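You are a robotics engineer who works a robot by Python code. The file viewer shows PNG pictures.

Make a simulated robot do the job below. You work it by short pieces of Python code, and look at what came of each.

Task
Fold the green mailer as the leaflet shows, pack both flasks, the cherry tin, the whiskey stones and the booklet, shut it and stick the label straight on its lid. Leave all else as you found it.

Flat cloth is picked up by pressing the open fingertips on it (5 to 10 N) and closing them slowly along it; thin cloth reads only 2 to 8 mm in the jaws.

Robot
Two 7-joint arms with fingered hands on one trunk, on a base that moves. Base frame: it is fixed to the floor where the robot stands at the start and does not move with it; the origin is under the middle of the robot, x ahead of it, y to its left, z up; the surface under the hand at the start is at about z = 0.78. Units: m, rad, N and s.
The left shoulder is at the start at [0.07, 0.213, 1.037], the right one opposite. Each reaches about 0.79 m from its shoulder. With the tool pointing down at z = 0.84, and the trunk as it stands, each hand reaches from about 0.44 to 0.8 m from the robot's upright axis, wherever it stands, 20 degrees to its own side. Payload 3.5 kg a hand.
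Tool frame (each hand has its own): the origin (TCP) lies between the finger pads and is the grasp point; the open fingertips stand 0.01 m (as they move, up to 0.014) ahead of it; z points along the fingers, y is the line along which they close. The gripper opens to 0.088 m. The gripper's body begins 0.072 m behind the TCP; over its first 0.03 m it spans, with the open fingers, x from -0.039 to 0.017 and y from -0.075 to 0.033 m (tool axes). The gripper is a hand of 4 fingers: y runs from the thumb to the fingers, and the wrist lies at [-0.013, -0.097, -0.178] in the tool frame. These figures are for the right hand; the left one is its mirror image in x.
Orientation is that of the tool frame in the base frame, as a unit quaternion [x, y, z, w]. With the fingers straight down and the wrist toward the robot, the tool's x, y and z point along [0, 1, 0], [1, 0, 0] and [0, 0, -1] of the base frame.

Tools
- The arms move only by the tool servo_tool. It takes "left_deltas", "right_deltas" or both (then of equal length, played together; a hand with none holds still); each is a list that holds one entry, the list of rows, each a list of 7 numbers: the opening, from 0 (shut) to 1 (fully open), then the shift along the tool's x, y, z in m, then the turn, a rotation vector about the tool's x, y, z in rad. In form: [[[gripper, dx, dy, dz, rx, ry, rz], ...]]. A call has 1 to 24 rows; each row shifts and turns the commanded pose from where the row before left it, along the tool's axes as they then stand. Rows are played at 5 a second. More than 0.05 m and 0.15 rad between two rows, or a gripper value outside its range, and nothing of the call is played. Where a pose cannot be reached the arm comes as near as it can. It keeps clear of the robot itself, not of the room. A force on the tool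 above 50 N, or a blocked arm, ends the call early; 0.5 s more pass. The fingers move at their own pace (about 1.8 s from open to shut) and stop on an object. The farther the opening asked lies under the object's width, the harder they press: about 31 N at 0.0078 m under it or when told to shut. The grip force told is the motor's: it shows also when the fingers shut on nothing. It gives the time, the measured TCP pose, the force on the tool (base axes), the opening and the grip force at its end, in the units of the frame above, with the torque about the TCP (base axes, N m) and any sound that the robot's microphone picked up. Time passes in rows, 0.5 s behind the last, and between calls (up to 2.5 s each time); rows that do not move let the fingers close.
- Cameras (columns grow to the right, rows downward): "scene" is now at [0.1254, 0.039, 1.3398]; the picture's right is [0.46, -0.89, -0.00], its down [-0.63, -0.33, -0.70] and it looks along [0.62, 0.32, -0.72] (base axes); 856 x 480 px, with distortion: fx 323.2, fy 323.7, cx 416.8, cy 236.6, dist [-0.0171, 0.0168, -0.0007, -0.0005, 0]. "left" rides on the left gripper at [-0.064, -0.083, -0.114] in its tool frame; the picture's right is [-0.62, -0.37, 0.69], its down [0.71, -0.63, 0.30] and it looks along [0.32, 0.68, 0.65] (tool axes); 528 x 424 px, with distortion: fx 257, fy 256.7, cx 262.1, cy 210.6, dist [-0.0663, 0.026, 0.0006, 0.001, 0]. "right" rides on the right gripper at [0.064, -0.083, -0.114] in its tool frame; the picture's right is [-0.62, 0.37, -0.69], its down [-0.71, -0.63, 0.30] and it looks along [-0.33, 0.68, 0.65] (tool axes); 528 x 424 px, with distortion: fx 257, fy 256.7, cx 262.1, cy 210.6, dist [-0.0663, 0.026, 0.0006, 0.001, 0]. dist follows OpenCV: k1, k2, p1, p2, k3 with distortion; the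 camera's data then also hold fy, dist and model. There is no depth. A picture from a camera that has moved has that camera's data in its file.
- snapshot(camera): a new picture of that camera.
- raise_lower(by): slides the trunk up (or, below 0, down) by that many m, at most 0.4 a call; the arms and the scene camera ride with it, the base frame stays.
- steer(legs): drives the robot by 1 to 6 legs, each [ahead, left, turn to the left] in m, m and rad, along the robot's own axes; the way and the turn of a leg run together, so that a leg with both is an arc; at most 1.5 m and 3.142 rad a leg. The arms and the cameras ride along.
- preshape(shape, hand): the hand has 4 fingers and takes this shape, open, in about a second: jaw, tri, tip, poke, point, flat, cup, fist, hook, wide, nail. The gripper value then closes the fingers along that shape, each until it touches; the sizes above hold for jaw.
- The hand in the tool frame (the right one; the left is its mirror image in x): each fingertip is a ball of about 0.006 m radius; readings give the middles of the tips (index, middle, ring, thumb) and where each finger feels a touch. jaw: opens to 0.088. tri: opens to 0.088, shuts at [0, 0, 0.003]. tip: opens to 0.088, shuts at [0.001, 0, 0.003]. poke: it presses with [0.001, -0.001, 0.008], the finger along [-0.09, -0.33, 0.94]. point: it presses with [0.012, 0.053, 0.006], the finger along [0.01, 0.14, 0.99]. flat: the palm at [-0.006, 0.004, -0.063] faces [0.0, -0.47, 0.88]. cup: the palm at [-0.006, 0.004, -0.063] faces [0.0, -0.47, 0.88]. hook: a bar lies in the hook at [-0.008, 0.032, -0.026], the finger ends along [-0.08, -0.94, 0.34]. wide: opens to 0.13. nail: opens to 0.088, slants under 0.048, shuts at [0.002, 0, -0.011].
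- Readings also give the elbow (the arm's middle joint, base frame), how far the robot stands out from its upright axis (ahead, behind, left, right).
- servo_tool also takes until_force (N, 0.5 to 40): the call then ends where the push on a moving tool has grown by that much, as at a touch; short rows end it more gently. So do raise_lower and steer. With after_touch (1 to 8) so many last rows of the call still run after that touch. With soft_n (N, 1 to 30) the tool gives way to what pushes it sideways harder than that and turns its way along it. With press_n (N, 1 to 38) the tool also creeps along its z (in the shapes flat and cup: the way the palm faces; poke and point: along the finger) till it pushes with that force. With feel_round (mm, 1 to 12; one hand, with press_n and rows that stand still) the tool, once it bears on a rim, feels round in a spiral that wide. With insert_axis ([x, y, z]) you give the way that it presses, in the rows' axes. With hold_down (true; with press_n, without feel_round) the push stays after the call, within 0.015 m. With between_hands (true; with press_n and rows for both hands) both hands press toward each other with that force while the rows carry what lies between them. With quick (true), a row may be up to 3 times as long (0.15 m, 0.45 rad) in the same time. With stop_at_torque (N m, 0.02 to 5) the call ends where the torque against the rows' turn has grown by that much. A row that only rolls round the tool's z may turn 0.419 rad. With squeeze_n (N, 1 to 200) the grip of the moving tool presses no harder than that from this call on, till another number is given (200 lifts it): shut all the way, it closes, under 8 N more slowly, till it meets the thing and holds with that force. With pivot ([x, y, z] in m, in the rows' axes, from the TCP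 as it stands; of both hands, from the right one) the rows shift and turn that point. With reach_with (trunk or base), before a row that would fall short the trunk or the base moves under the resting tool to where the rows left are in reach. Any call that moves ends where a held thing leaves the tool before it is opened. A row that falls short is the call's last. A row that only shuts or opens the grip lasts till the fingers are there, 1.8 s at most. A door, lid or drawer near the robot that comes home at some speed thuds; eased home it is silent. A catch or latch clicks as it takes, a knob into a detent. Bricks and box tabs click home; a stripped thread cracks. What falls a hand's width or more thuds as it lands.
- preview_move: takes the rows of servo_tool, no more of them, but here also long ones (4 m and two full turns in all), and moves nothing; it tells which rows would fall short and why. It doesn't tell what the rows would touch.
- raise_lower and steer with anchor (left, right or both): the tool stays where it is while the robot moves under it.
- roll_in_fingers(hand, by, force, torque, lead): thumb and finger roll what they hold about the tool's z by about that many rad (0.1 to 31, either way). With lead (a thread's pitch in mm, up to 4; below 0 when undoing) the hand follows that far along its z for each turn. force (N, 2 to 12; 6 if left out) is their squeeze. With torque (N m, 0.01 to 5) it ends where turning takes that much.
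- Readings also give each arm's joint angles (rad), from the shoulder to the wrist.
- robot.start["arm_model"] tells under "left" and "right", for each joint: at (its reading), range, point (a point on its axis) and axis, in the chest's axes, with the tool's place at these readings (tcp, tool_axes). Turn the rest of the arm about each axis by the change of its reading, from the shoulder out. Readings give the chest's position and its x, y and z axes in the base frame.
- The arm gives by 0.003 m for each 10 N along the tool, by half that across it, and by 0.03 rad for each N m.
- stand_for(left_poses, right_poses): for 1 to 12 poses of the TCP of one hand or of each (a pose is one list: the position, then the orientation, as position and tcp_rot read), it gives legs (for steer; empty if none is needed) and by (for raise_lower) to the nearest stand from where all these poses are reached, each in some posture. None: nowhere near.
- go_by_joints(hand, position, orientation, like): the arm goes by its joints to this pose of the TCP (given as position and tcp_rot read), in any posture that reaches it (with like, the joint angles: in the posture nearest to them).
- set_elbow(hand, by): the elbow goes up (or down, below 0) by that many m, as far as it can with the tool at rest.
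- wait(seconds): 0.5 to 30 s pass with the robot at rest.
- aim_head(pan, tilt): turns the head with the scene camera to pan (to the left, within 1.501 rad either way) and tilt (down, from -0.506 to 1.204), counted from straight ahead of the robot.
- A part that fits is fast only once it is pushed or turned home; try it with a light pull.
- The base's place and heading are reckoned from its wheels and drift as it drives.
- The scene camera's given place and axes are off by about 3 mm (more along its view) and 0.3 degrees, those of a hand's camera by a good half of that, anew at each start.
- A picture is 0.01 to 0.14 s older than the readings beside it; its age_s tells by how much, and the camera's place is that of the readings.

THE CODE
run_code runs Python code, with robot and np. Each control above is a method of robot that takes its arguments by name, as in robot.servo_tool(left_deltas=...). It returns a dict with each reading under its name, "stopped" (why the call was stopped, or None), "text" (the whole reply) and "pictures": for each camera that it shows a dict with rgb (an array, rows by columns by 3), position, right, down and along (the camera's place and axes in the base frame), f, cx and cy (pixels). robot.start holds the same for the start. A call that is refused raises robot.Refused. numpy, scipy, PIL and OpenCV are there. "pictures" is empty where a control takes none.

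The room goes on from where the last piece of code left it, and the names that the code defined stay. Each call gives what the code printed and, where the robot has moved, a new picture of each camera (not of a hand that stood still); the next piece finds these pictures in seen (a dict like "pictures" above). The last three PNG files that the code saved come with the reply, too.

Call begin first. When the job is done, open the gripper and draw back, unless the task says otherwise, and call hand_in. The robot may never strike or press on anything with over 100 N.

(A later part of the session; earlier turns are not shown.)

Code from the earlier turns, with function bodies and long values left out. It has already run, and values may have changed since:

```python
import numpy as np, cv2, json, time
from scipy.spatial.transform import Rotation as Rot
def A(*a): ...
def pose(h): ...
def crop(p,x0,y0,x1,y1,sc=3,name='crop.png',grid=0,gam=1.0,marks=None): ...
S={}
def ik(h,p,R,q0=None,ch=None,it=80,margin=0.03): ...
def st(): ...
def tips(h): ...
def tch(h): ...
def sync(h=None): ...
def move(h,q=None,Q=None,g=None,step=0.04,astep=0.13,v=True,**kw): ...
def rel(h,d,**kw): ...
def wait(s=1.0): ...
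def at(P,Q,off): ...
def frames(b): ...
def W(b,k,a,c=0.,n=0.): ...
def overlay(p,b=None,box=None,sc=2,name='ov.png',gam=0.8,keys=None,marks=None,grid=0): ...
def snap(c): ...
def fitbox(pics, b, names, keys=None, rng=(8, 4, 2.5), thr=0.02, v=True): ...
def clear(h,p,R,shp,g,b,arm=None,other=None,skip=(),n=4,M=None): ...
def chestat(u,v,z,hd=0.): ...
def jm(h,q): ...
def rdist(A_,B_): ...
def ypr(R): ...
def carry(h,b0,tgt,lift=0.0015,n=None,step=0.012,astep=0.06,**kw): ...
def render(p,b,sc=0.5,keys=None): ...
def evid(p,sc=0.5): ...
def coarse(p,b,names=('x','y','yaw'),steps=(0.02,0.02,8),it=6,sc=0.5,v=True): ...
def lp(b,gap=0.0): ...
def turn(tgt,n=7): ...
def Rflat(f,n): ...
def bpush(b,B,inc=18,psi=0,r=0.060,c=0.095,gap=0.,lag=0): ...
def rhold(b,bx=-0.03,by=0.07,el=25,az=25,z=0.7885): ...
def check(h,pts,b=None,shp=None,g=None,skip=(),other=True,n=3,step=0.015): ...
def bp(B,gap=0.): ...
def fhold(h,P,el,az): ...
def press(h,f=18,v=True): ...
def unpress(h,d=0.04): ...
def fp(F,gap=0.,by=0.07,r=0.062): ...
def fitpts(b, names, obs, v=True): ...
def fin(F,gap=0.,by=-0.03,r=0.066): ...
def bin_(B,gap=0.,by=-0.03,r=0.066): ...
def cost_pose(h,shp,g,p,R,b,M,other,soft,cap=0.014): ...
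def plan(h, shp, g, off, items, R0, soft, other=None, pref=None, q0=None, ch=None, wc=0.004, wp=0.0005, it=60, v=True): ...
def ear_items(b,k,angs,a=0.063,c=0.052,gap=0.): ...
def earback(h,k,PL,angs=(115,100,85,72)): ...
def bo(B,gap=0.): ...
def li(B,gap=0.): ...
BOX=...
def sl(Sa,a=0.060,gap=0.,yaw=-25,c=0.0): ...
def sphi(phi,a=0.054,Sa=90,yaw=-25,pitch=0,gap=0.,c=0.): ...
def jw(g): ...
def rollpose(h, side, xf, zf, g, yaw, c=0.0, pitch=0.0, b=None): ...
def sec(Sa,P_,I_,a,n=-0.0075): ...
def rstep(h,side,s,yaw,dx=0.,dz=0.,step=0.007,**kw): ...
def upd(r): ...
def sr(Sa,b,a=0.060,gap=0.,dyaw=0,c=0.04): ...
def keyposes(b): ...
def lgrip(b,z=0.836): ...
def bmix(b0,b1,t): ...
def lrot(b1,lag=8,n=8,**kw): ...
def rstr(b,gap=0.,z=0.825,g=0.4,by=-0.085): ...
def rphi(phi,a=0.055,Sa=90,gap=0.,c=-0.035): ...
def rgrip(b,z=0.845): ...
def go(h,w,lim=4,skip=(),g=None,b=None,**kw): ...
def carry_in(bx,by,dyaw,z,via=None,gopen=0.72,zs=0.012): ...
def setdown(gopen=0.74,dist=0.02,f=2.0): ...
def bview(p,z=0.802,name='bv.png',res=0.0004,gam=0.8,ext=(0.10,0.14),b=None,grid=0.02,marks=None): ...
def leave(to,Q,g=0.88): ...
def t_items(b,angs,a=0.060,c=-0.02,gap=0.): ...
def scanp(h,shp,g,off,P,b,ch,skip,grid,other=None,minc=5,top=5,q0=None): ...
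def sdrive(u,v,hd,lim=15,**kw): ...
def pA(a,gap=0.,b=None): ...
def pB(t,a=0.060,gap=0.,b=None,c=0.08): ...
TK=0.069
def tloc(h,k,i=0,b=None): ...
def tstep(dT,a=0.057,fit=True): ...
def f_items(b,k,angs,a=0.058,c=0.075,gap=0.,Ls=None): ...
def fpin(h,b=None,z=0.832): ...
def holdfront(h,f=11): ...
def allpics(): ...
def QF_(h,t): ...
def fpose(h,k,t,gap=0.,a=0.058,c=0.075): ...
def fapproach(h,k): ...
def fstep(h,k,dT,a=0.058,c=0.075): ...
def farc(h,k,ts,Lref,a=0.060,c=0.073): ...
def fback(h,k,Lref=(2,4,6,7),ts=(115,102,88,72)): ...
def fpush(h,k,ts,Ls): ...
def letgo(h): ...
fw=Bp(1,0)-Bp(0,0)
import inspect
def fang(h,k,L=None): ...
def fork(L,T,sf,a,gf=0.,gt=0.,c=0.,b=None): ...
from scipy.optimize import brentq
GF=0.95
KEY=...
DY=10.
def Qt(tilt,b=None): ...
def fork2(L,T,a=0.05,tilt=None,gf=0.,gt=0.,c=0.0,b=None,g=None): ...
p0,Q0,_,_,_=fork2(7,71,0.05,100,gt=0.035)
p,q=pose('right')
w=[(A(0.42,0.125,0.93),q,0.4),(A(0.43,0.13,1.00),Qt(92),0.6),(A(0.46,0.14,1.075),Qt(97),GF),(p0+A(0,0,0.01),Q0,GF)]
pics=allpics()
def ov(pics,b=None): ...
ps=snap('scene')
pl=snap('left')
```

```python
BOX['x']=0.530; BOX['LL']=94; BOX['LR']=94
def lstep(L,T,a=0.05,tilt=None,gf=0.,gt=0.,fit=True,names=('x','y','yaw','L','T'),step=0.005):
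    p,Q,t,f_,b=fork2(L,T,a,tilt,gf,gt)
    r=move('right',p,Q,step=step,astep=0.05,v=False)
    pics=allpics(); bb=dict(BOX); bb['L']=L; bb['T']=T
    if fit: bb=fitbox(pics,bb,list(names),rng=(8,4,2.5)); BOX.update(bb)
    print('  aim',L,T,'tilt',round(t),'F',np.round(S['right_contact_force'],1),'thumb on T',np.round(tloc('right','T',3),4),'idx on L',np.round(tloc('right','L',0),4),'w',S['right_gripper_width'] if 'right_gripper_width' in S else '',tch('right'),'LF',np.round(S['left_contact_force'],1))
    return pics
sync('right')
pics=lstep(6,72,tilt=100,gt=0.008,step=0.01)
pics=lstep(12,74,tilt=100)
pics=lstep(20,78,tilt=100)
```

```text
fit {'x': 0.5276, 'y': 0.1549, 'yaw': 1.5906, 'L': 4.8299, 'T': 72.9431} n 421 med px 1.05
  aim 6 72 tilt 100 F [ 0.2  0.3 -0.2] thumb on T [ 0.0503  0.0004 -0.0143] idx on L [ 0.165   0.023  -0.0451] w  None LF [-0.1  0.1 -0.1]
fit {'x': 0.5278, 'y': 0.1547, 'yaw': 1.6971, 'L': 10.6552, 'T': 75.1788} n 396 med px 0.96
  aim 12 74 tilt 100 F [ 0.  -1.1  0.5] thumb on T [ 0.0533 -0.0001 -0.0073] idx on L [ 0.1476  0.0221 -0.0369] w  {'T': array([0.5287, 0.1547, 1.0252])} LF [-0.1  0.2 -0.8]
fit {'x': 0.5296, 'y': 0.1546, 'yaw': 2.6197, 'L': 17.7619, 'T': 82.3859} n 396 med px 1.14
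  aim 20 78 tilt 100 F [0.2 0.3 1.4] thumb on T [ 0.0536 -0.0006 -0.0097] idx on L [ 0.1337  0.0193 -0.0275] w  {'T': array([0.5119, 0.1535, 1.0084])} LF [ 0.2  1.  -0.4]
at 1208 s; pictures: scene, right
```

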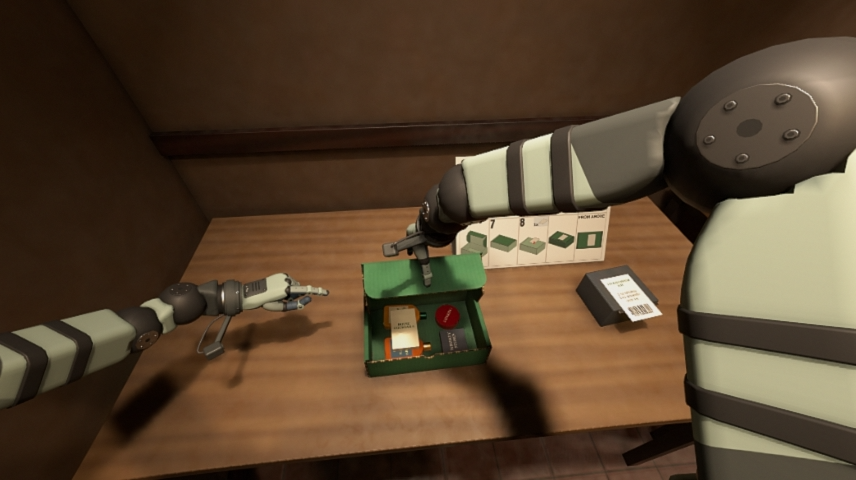

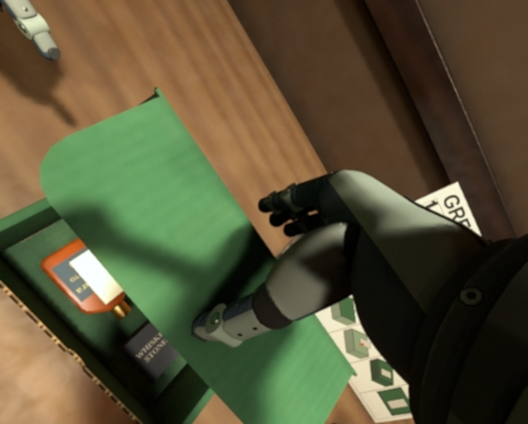

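```python
BOX.update(x=0.529,y=0.1547,yaw=2.2)
pics=lstep(28,83,tilt=100,names=('L','T'))
pics=lstep(36,88,tilt=100,names=('L','T'))
overlay(pics[0],BOX,box=(340,220,510,390),sc=5,name='ov0.png'); overlay(snap('left'),BOX,box=(170,40,528,320),sc=3,name='ov1.png',gam=0.6)
```

```text
fit {'L': 26.344, 'T': 88.0348} n 365 med px 1.22
  aim 28 83 tilt 100 F [-0.3 -1.   2.2] thumb on T [ 0.0531  0.0024 -0.0072] idx on L [ 0.1158  0.0225 -0.019 ] w  {'T': array([0.492 , 0.1557, 0.9856])} LF [0.2 0.1 0.2]
fit {'L': 35.1233, 'T': 89.6929} n 402 med px 1.35
  aim 36 88 tilt 100 F [-1.3  0.5  2.6] thumb on T [ 0.0477  0.0019 -0.0065] idx on L [ 0.1032  0.0224 -0.0147] w  {'T': array([0.4789, 0.1545, 0.9672])} LF [-0.4  1.   0.8]
at 1212 s; pictures: scene, right, ov0.png, ov1.png
```

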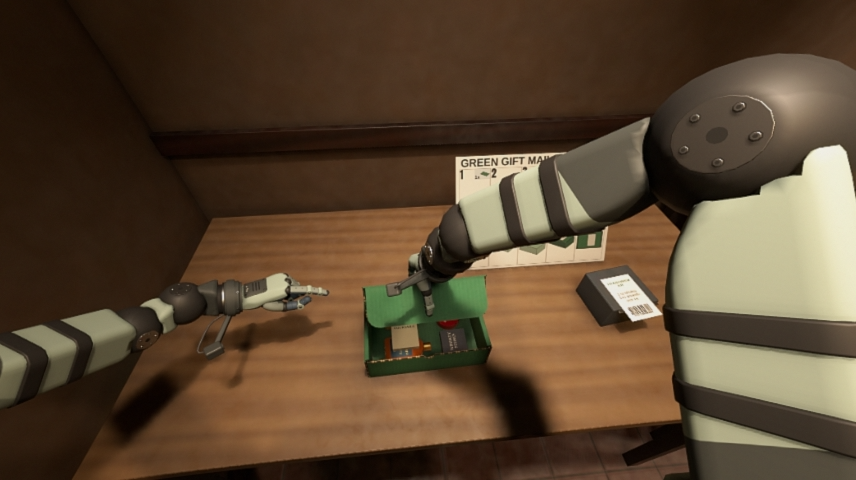

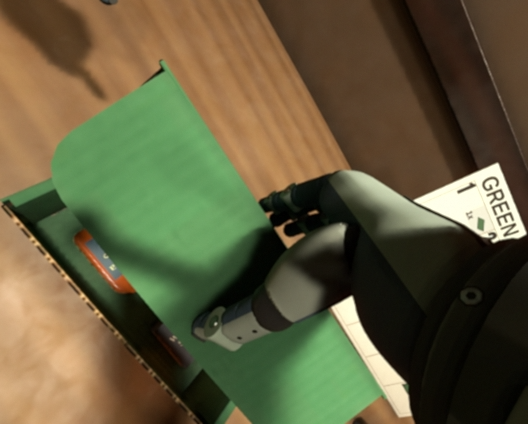

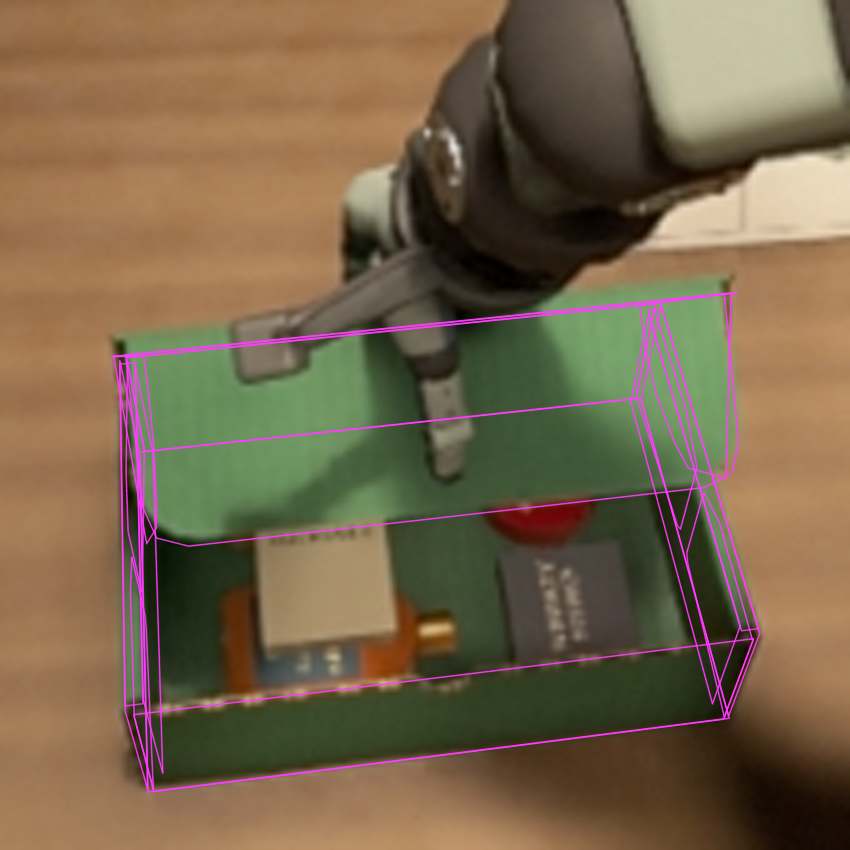

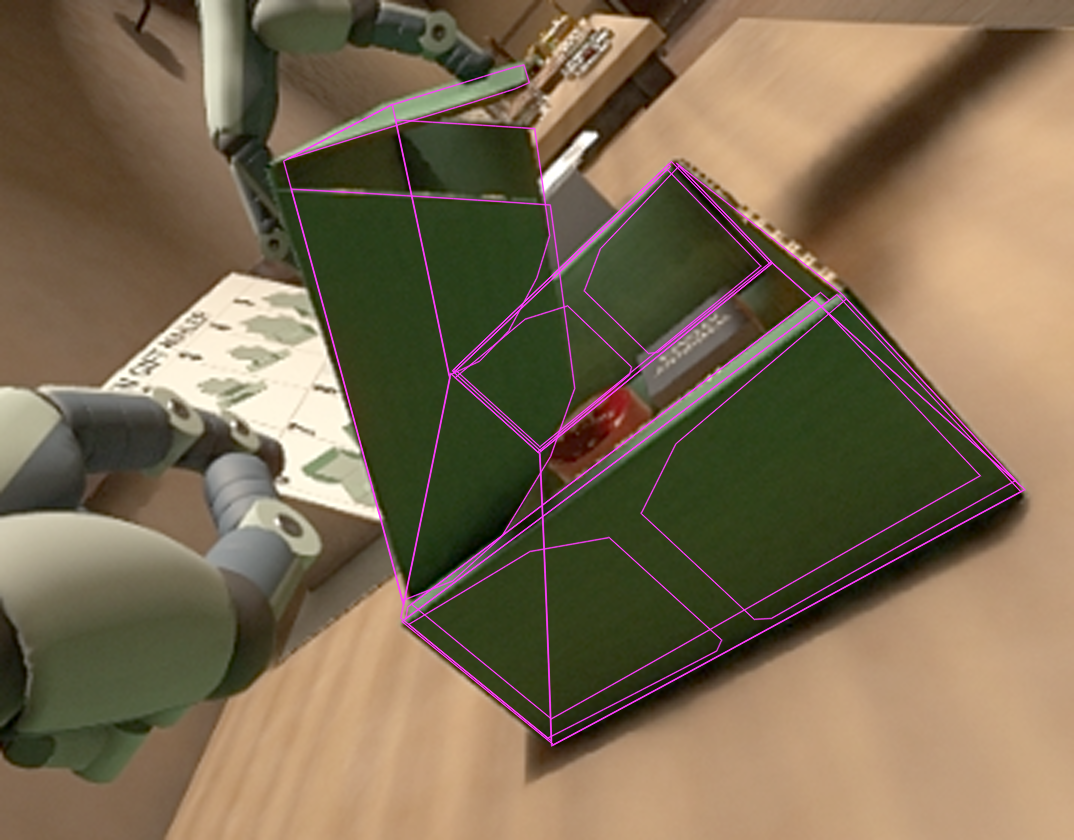

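```python
pics=lstep(43,93,names=('L','T'))
pics=lstep(51,98,names=('x','y','yaw','L','T'))
def look():
    overlay(snap('scene'),BOX,box=(340,240,510,390),sc=5,name='ov0.png'); overlay(snap('left'),BOX,box=(210,20,528,320),sc=3,name='ov1.png',gam=0.6)
look()
```

```text
fit {'L': 41.2245, 'T': 90.4237} n 458 med px 1.12
  aim 43 93 tilt 98 F [-0.8  0.5  3.9] thumb on T [ 0.055   0.0005 -0.0028] idx on L [ 0.0928  0.021  -0.0035] w  {'I': array([0.5496, 0.1765, 0.9305]), 'M': array([0.5513, 0.1626, 0.9294]), 'T': array([0.4663, 0.152 , 0.9453])} LF [-0.8  0.3  0.2]
fit {'x': 0.5287, 'y': 0.1555, 'yaw': 1.9737, 'L': 49.4002, 'T': 94.9649} n 436 med px 0.97
  aim 51 98 tilt 90 F [-1.3  2.2  3.2] thumb on T [ 0.0532 -0.0013 -0.0046] idx on L [ 0.0896  0.0205 -0.0054] w  {'I': array([0.5439, 0.1777, 0.9196]), 'T': array([0.4592, 0.1521, 0.9225])} LF [-1.   0.9 -0.1]
at 1217 s; pictures: scene, right, ov0.png, ov1.png
```

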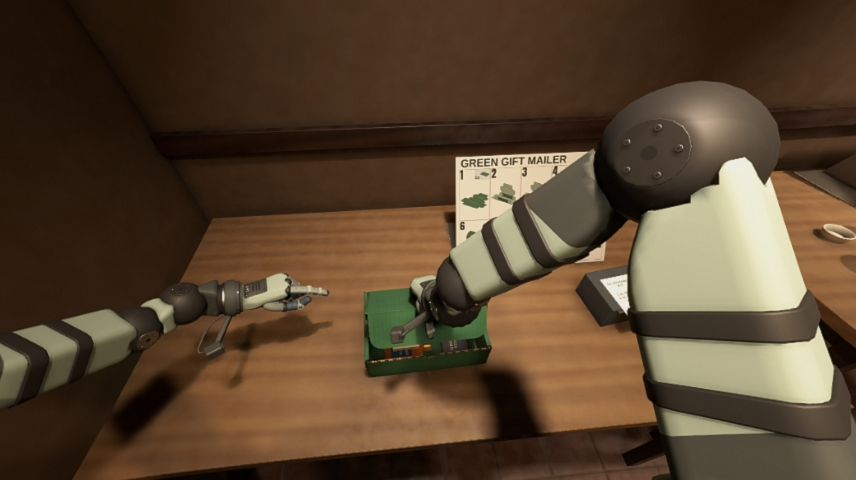

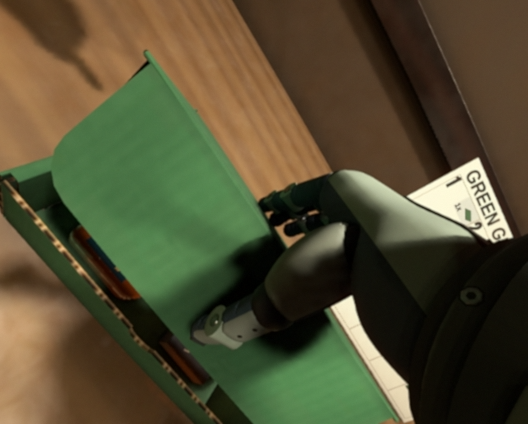

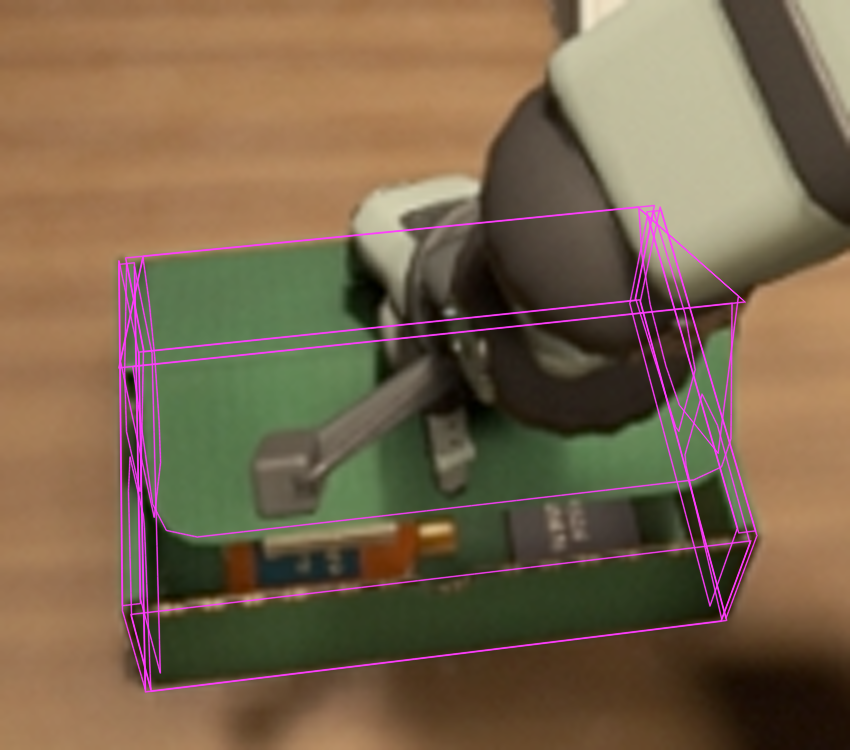

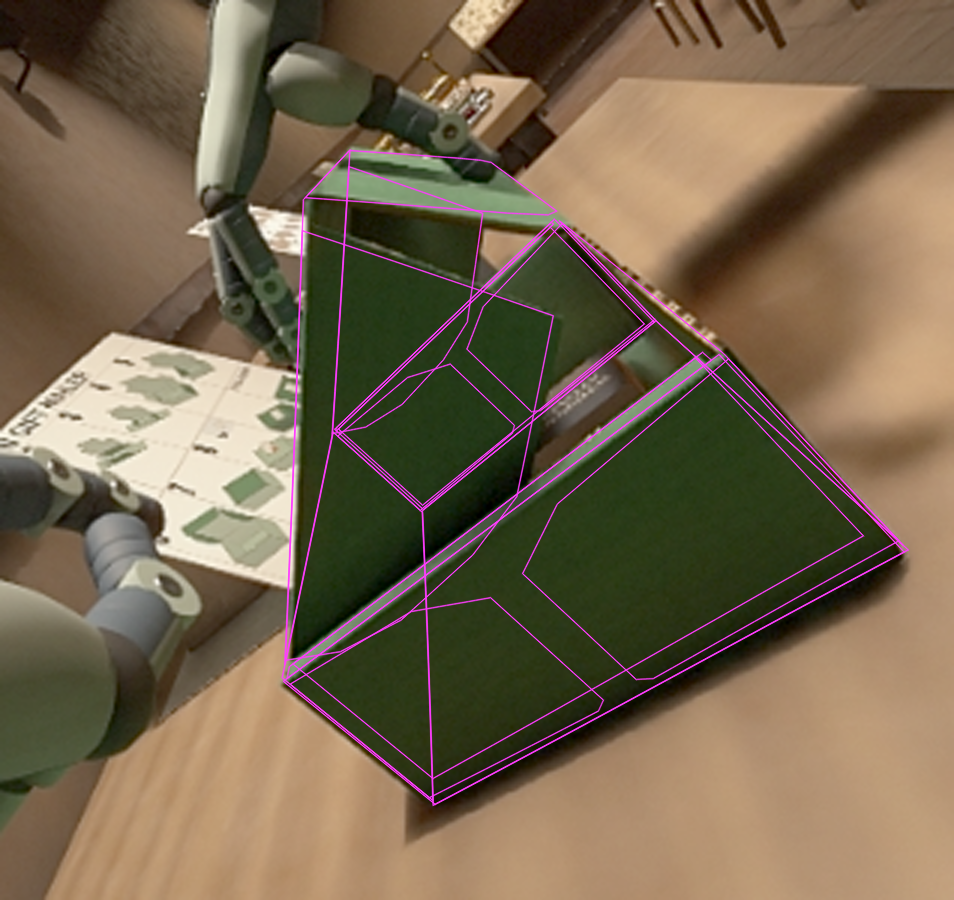

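```python
def LT():
    b=dict(BOX)
    def f1(L):
        b['L']=L; return max(tloc('right','L',i,b)[2] for i in range(3))+0.0072
    L=brentq(f1,20,100); b['L']=L
    def f2(T):
        b['T']=T; return tloc('right','T',3,b)[2]+0.0074
    T=brentq(f2,60,130); b['T']=T
    tip=W(b,'T',TK,0,0)-A(b['x'],b['y'],0)
    print('   by tips L %.1f T %.1f  tuck tip bx %.4f z %.4f'%(L,T,tip@fw,tip[2])); return L,T
BOX.update(x=0.5295,y=0.155,yaw=2.1)
LT()
pics=lstep(56,103,fit=False); L_,T_=LT(); BOX.update(L=L_,T=T_)
pics=lstep(61,105,fit=False); L_,T_=LT(); BOX.update(L=L_,T=T_)
print(fitbox(pics,dict(BOX),['x','y','yaw'],keys=['F','SL','SR'],rng=(7,3)) and '')
look()
```

```text
by tips L 50.8 T 96.4  tuck tip bx -0.0789 z 0.9050
  aim 56 103 tilt 85 F [-3.1 -0.5  2. ] thumb on T [0.0672 0.0005 0.0037] idx on L [0.0851 0.0222 0.0024] w  {'I': array([0.5425, 0.1767, 0.9116]), 'T': array([0.4586, 0.1542, 0.9069])} LF [0.  0.6 0.3]
   by tips L 55.9 T 102.1  tuck tip bx -0.0759 z 0.8877
  aim 61 105 tilt 80 F [-1.1  1.6  2.1] thumb on T [ 0.0636 -0.0004 -0.0035] idx on L [0.0837 0.0215 0.0018] w  {'I': array([0.5404, 0.1761, 0.9035]), 'T': array([0.4585, 0.1512, 0.8921])} LF [0.  0.5 0.5]
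   by tips L 62.1 T 104.1  tuck tip bx -0.0755 z 0.8698
fit {'x': 0.5301, 'y': 0.1548, 'yaw': 2.8903} n 139 med px 0.97
at 1221 s; pictures: scene, right, ov0.png, ov1.png
```

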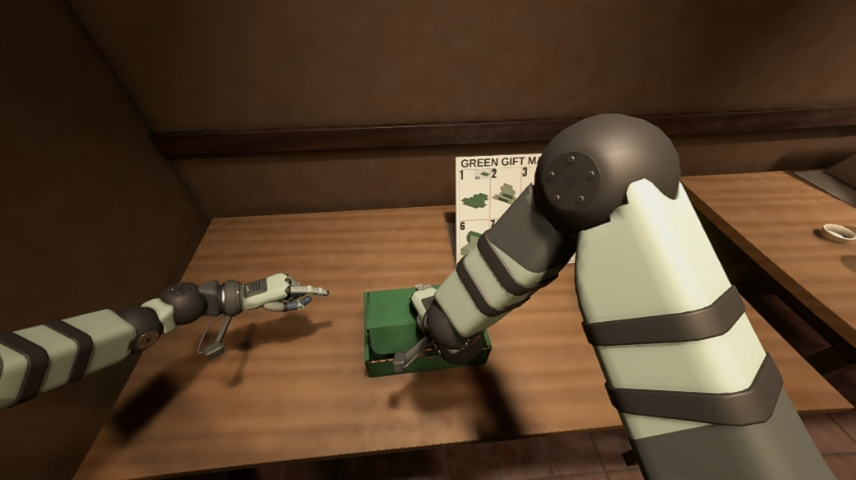

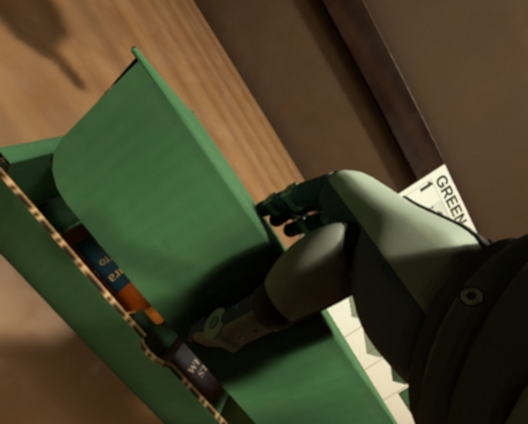

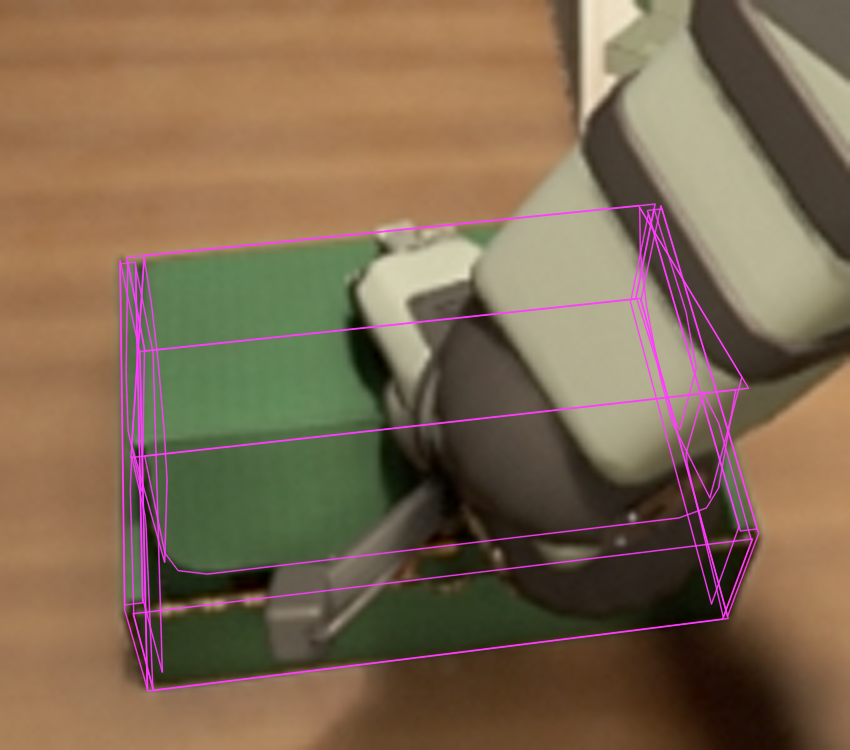

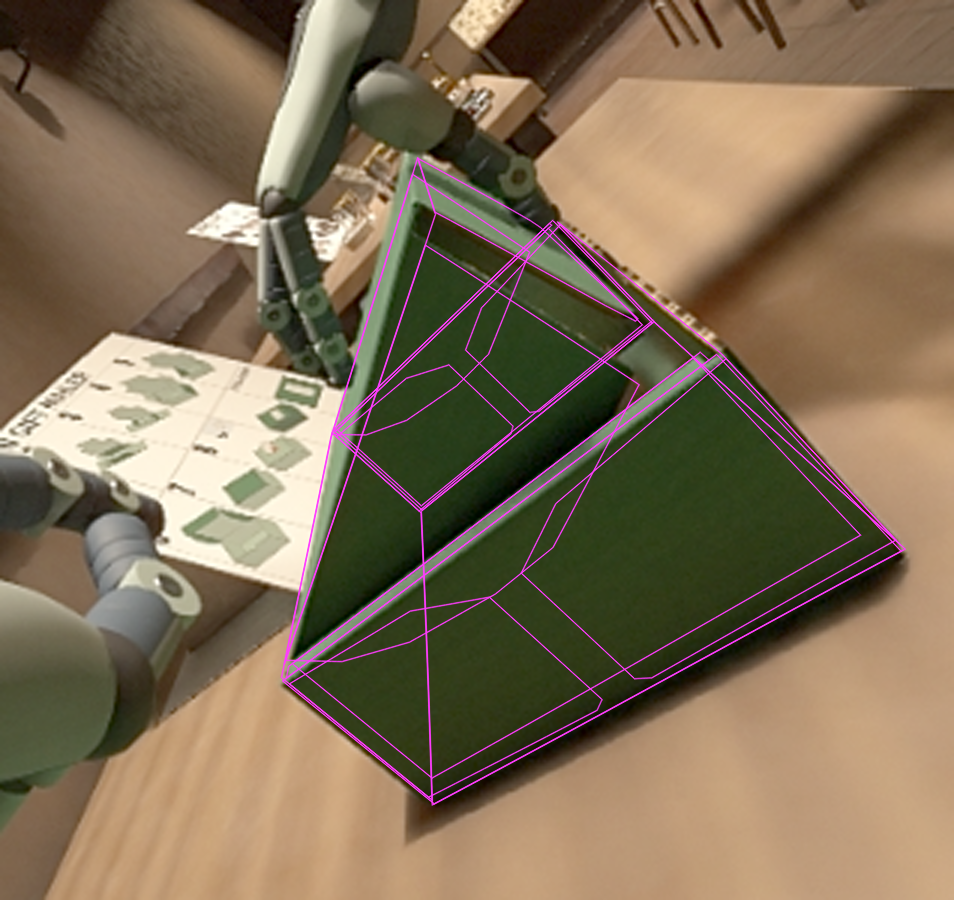

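```python
pics=lstep(66,104,fit=False,step=0.003); L_,T_=LT(); BOX.update(L=L_,T=T_)
pics=lstep(69,103,a=0.047,fit=False,step=0.003); L_,T_=LT(); BOX.update(L=L_,T=T_)
look(); print(np.round(tips('right'),4))
```

```text
aim 66 104 tilt 75 F [0.4 1.9 2.1] thumb on T [ 0.06    0.0014 -0.0046] idx on L [0.0856 0.0212 0.0013] w  {'I': array([0.5335, 0.1761, 0.8955]), 'T': array([0.4561, 0.1538, 0.8794])} LF [-0.2  0.5 -0.7]
   by tips L 67.8 T 106.1  tuck tip bx -0.0733 z 0.8537
  aim 69 103 tilt 75 F [-1.8  0.4  2.2] thumb on T [ 0.0485  0.0016 -0.0072] idx on L [ 0.0844  0.0214 -0.0036] w  {'I': array([0.5341, 0.1759, 0.8917]), 'T': array([0.4568, 0.1544, 0.8744])} LF [ 0.2  0.1 -0.7]
   by tips L 70.2 T 106.3  tuck tip bx -0.0725 z 0.8470
[[0.5352 0.1766 0.8965]
 [0.5413 0.1632 0.8984]
 [0.5437 0.1498 0.9019]
 [0.4513 0.1538 0.8749]]
at 1224 s; pictures: scene, right, ov0.png, ov1.png
```

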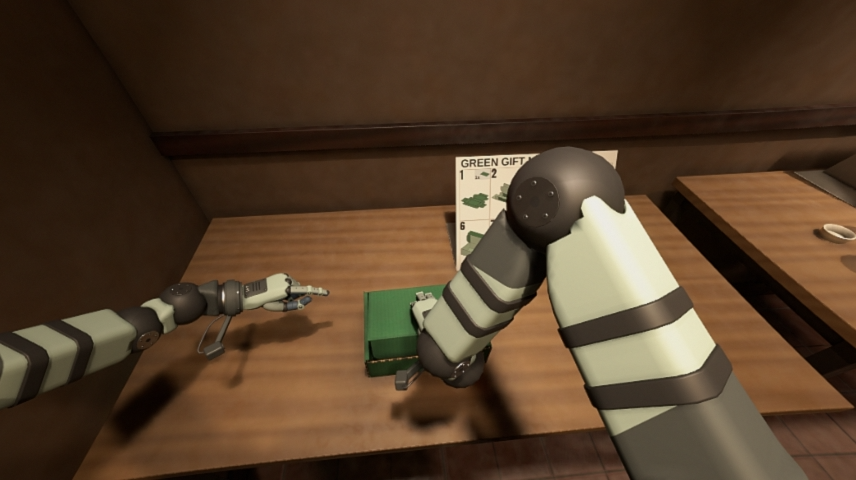

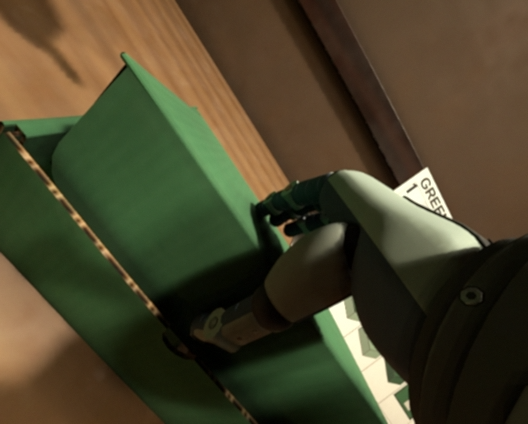

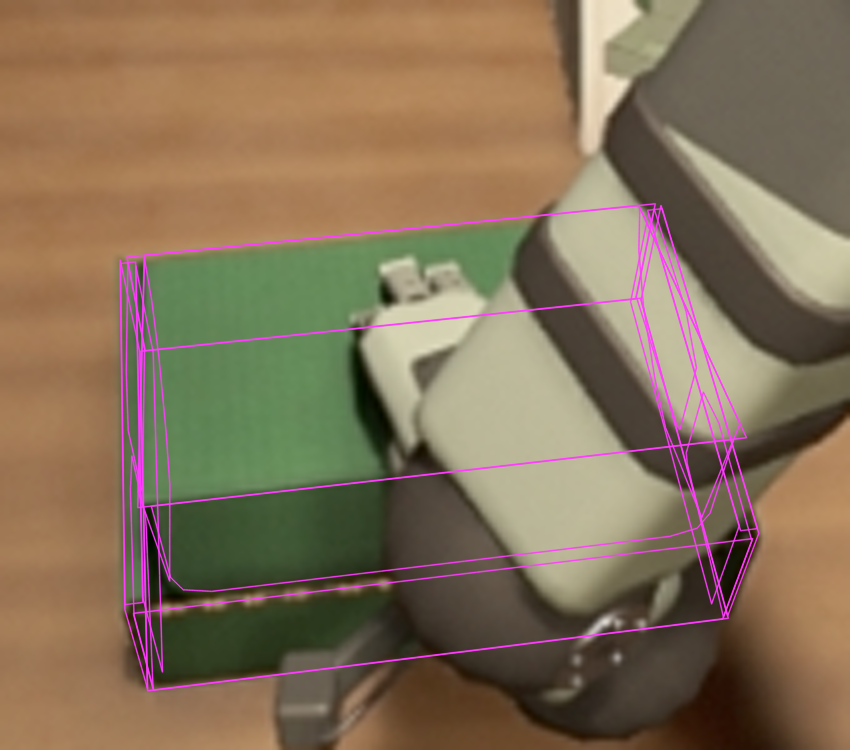

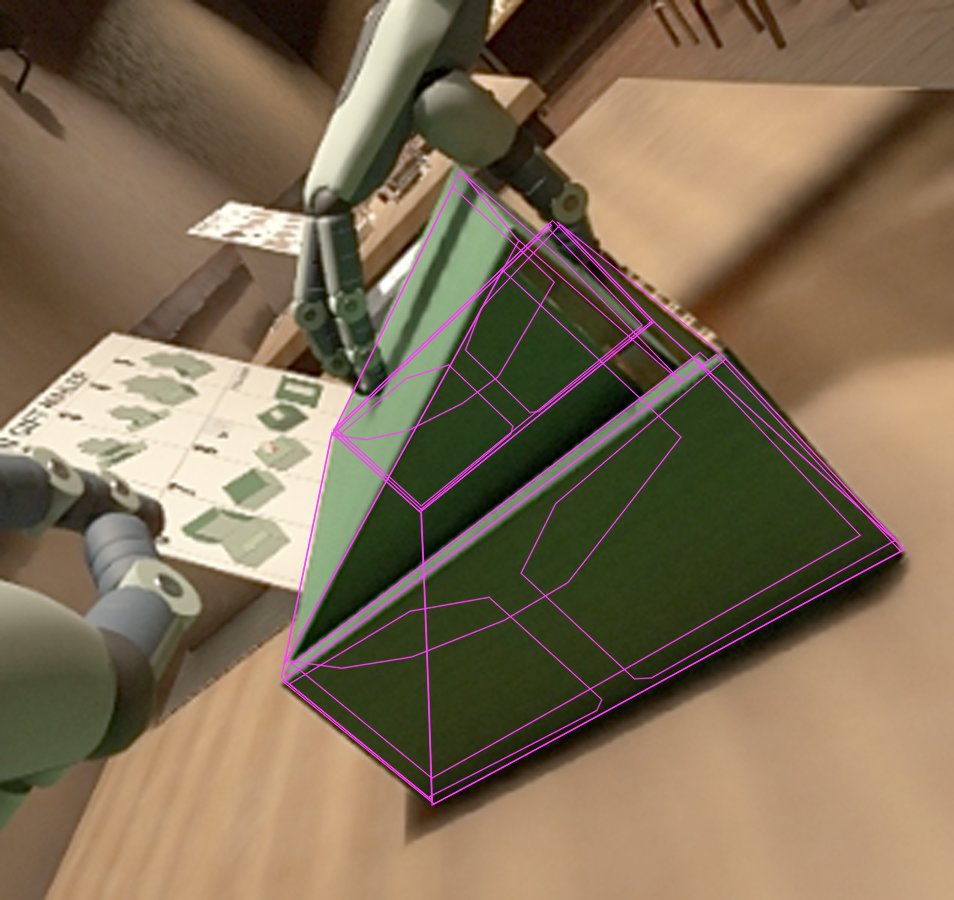

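```python
def ftop(L,d,tilt,c=0.021,gap=0.,g=None):
    g=GF if g is None else g
    b=dict(BOX); b['L']=L; Q=Qt(tilt,b); Mi=np.linalg.inv(frames(b)['L'])
    P=W(b,'L',d,c,-0.0072-gap); p=at(P,Q,(0.005,jw(g)/2,0.003))
    n=max((Mi@np.r_[p+Q@A(x_,jw(g)/2,z_),1])[2] for x_,z_ in((0.005,0.003),(-0.009,0.004),(-0.023,0.001)))
    return p+(W(b,'L',d,c,-1)-W(b,'L',d,c,0))*(n+0.0072+gap),Q,b
def Lonly():
    b=dict(BOX)
    def f1(L):
        b['L']=L; return max(tloc('right','L',i,b)[2] for i in range(3))+0.0072
    return brentq(f1,20,110)
def tstep(L,d,tilt,step=0.003):
    p,Q,b=ftop(L,d,tilt); b['T']=90+max(0,(90-L))*0.45
    print(clear('right',p,Q,'jaw',GF,b,n=3))
    move('right',p,Q,step=step,astep=0.04,v=False); BOX.update(L=Lonly(),T=b['T'])
    print('  aim',L,'got %.1f'%BOX['L'],'F',np.round(S['right_contact_force'],1),tch('right'))
tstep(72,0.092,83)
tstep(75,0.099,92)
tstep(82,0.104,92)
look()
```

```text
[(0.6, 'L', 'I3'), (12.8, 'T', 'T3'), (22.7, 'F', 'T3')]
  aim 72 got 74.8 F [1.2 0.4 2.9] {'I': array([0.5192, 0.1745, 0.8899])}
[(1.0, 'L', 'M3'), (21.8, 'T', 'T3'), (37.6, 'F', 'T3')]
  aim 75 got 75.6 F [0.8 0.7 1.6] {'I': array([0.5101, 0.1746, 0.8886])}
[(1.0, 'L', 'M3'), (28.1, 'T', 'T3'), (33.7, 'F', 'T3')]
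  aim 82 got 82.6 F [ 2.3 -0.3  1.6] {'I': array([0.5042, 0.1752, 0.8768])}
at 1230 s; pictures: scene, right, ov0.png, ov1.png
```

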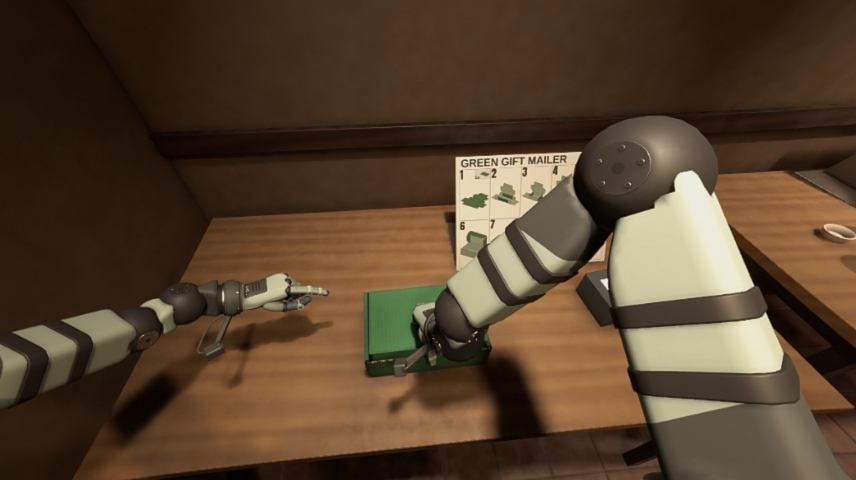

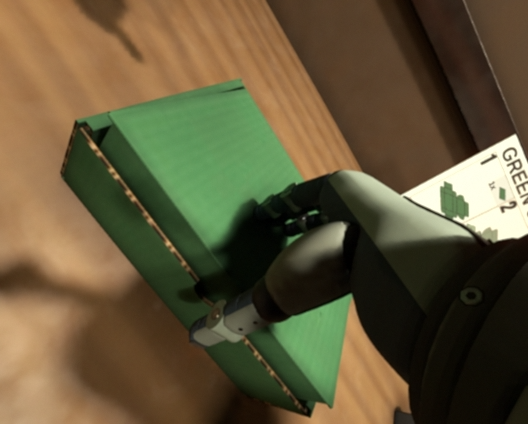

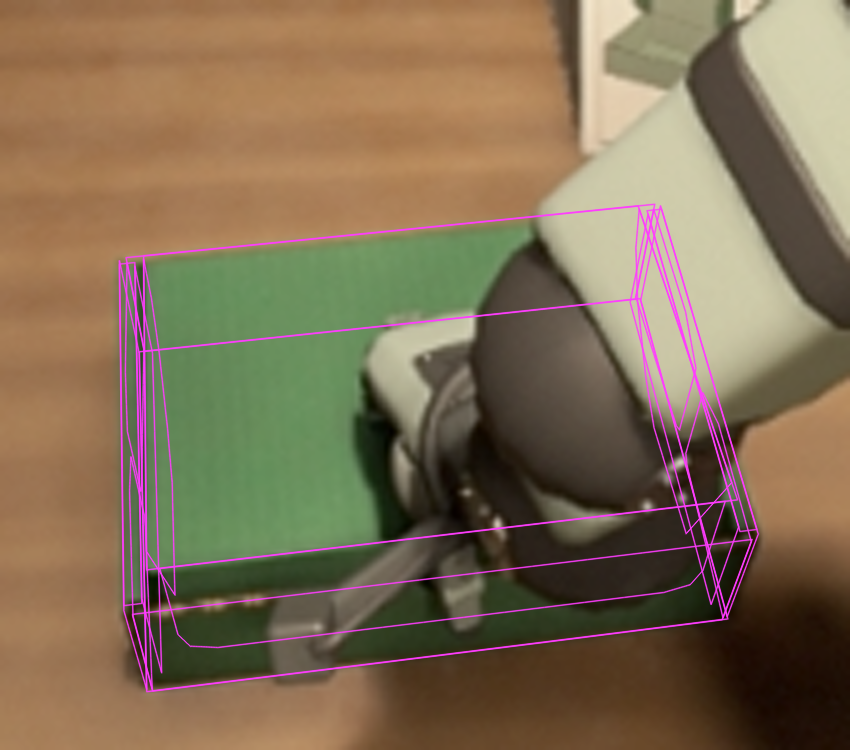

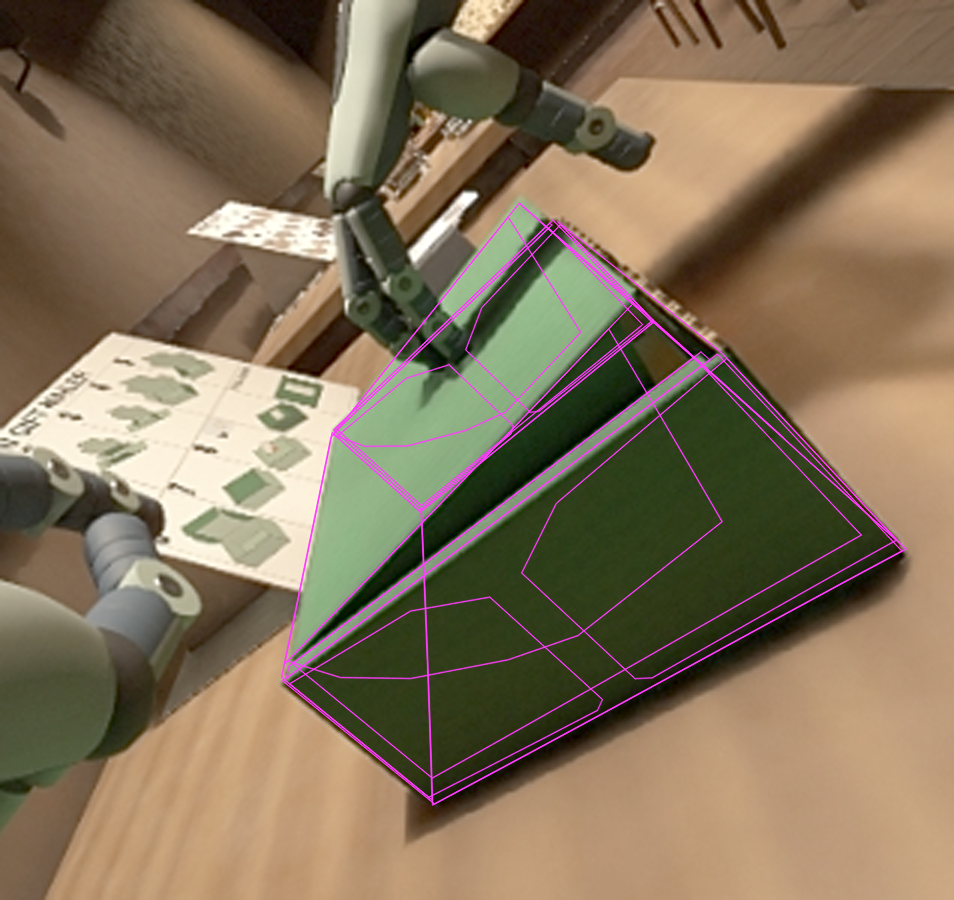

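```python
for L_,d_ in((86,0.112),(88.5,0.118),(90,0.122),(91.5,0.124),(93,0.125)):
    tstep(L_,d_,92)
    if S['right_contact_force'][2]>8: break
look()
```

```text
[(1.0, 'L', 'M3'), (37.0, 'F', 'T3'), (37.1, 'T', 'T3')]
  aim 86 got 88.0 F [ 0.2 -0.   1.3] {'I': array([0.4954, 0.1752, 0.8682]), 'M': array([0.5085, 0.1609, 0.8681])}
[(1.0, 'L', 'M3'), (36.3, 'T', 'I3'), (40.8, 'F', 'T3')]
  aim 88.5 got 88.6 F [0.5 0.1 0.4] {'I': array([0.4862, 0.1745, 0.8656]), 'M': array([0.4999, 0.1625, 0.8649])}
[(1.0, 'L', 'M3'), (32.4, 'T', 'I3'), (38.0, 'F', 'I3')]
  aim 90 got 90.1 F [-0.5  0.4  1.5] {'M': array([0.4952, 0.1611, 0.8623])}
[(1.0, 'L', 'M3'), (30.5, 'T', 'I3'), (35.2, 'F', 'I3')]
  aim 91.5 got 91.9 F [1.1 0.2 1.4] {'M': array([0.4943, 0.1599, 0.8579])}
[(1.0, 'L', 'M3'), (29.6, 'T', 'I3'), (33.6, 'F', 'I3')]
  aim 93 got 92.7 F [ 0.8 -0.2  5. ] {'M': array([0.4962, 0.1608, 0.8575])}
at 1235 s; pictures: scene, right, ov0.png, ov1.png
```

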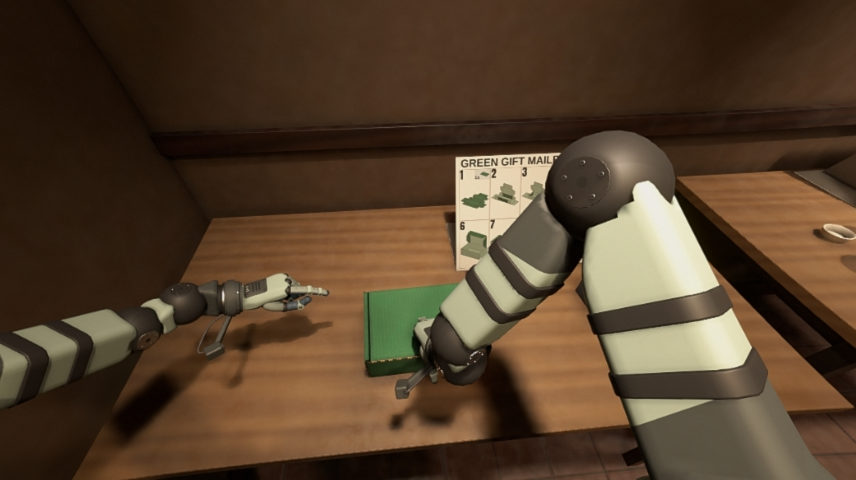

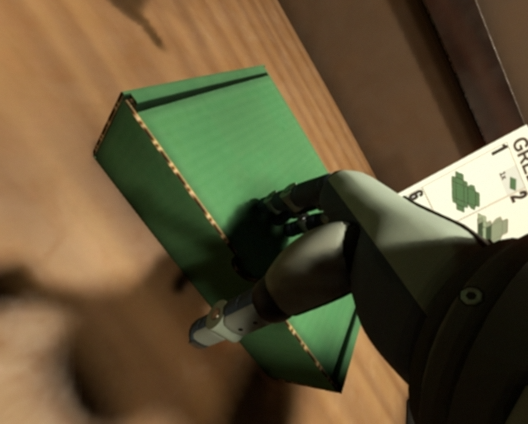

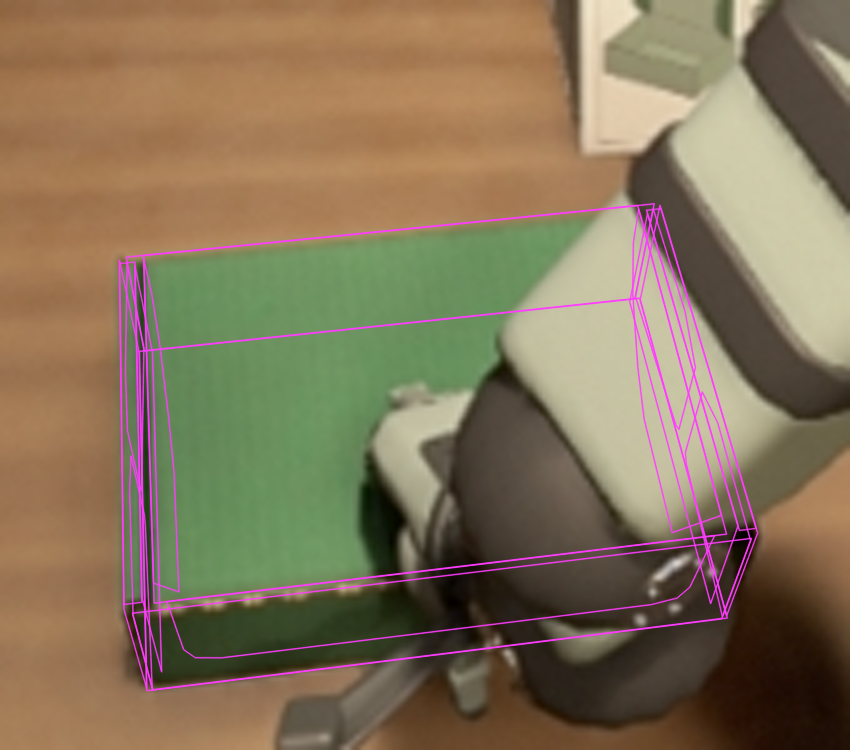

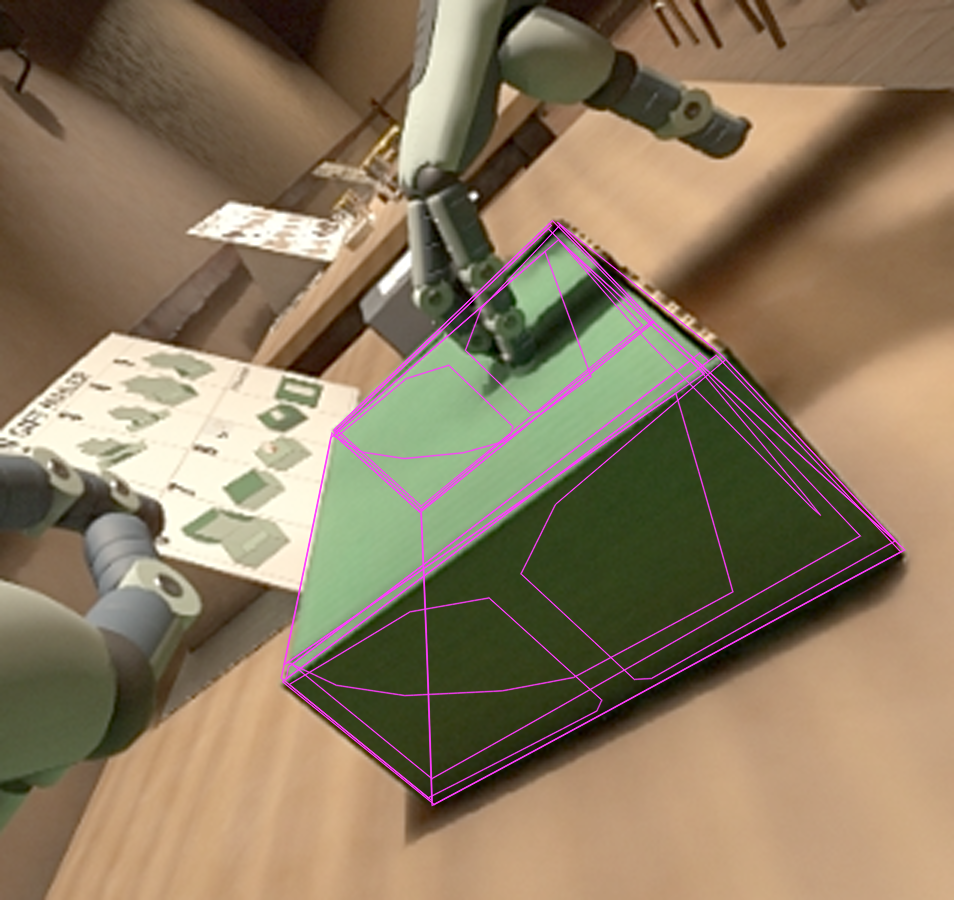

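```python
rel('right',[0,0,0.012],step=0.002); rel('right',[0,0,0.06],step=0.015); sync('right'); wait(2)
pics=allpics(); b_=dict(BOX); b_['L']=90
BOX.update(fitbox(pics,b_,['x','y','yaw','L'],keys=['F','SL','SR','L','PL','PR'],rng=(7,3)))
crop(snap('left'),210,20,528,320,sc=3,name='c1.png',gam=0.6); crop(snap('right'),0,0,528,424,sc=2,name='c2.png',gam=0.7)
```

```text
right at [0.4414 0.1602 0.8778] err [ 0.3  0.7 -2. ] 0.4 deg F [ 0.2 -0.8  0.3] w 0.0821  
right at [0.4411 0.1605 0.9381] err [-0.   1.  -1.7] 0.5 deg F [-0.1 -0.1 -0.1] w 0.0821  
fit {'x': 0.5302, 'y': 0.1552, 'yaw': 2.7043, 'L': 90.3874} n 253 med px 1.28
at 1240 s; pictures: scene, right, c1.png, c2.png
```

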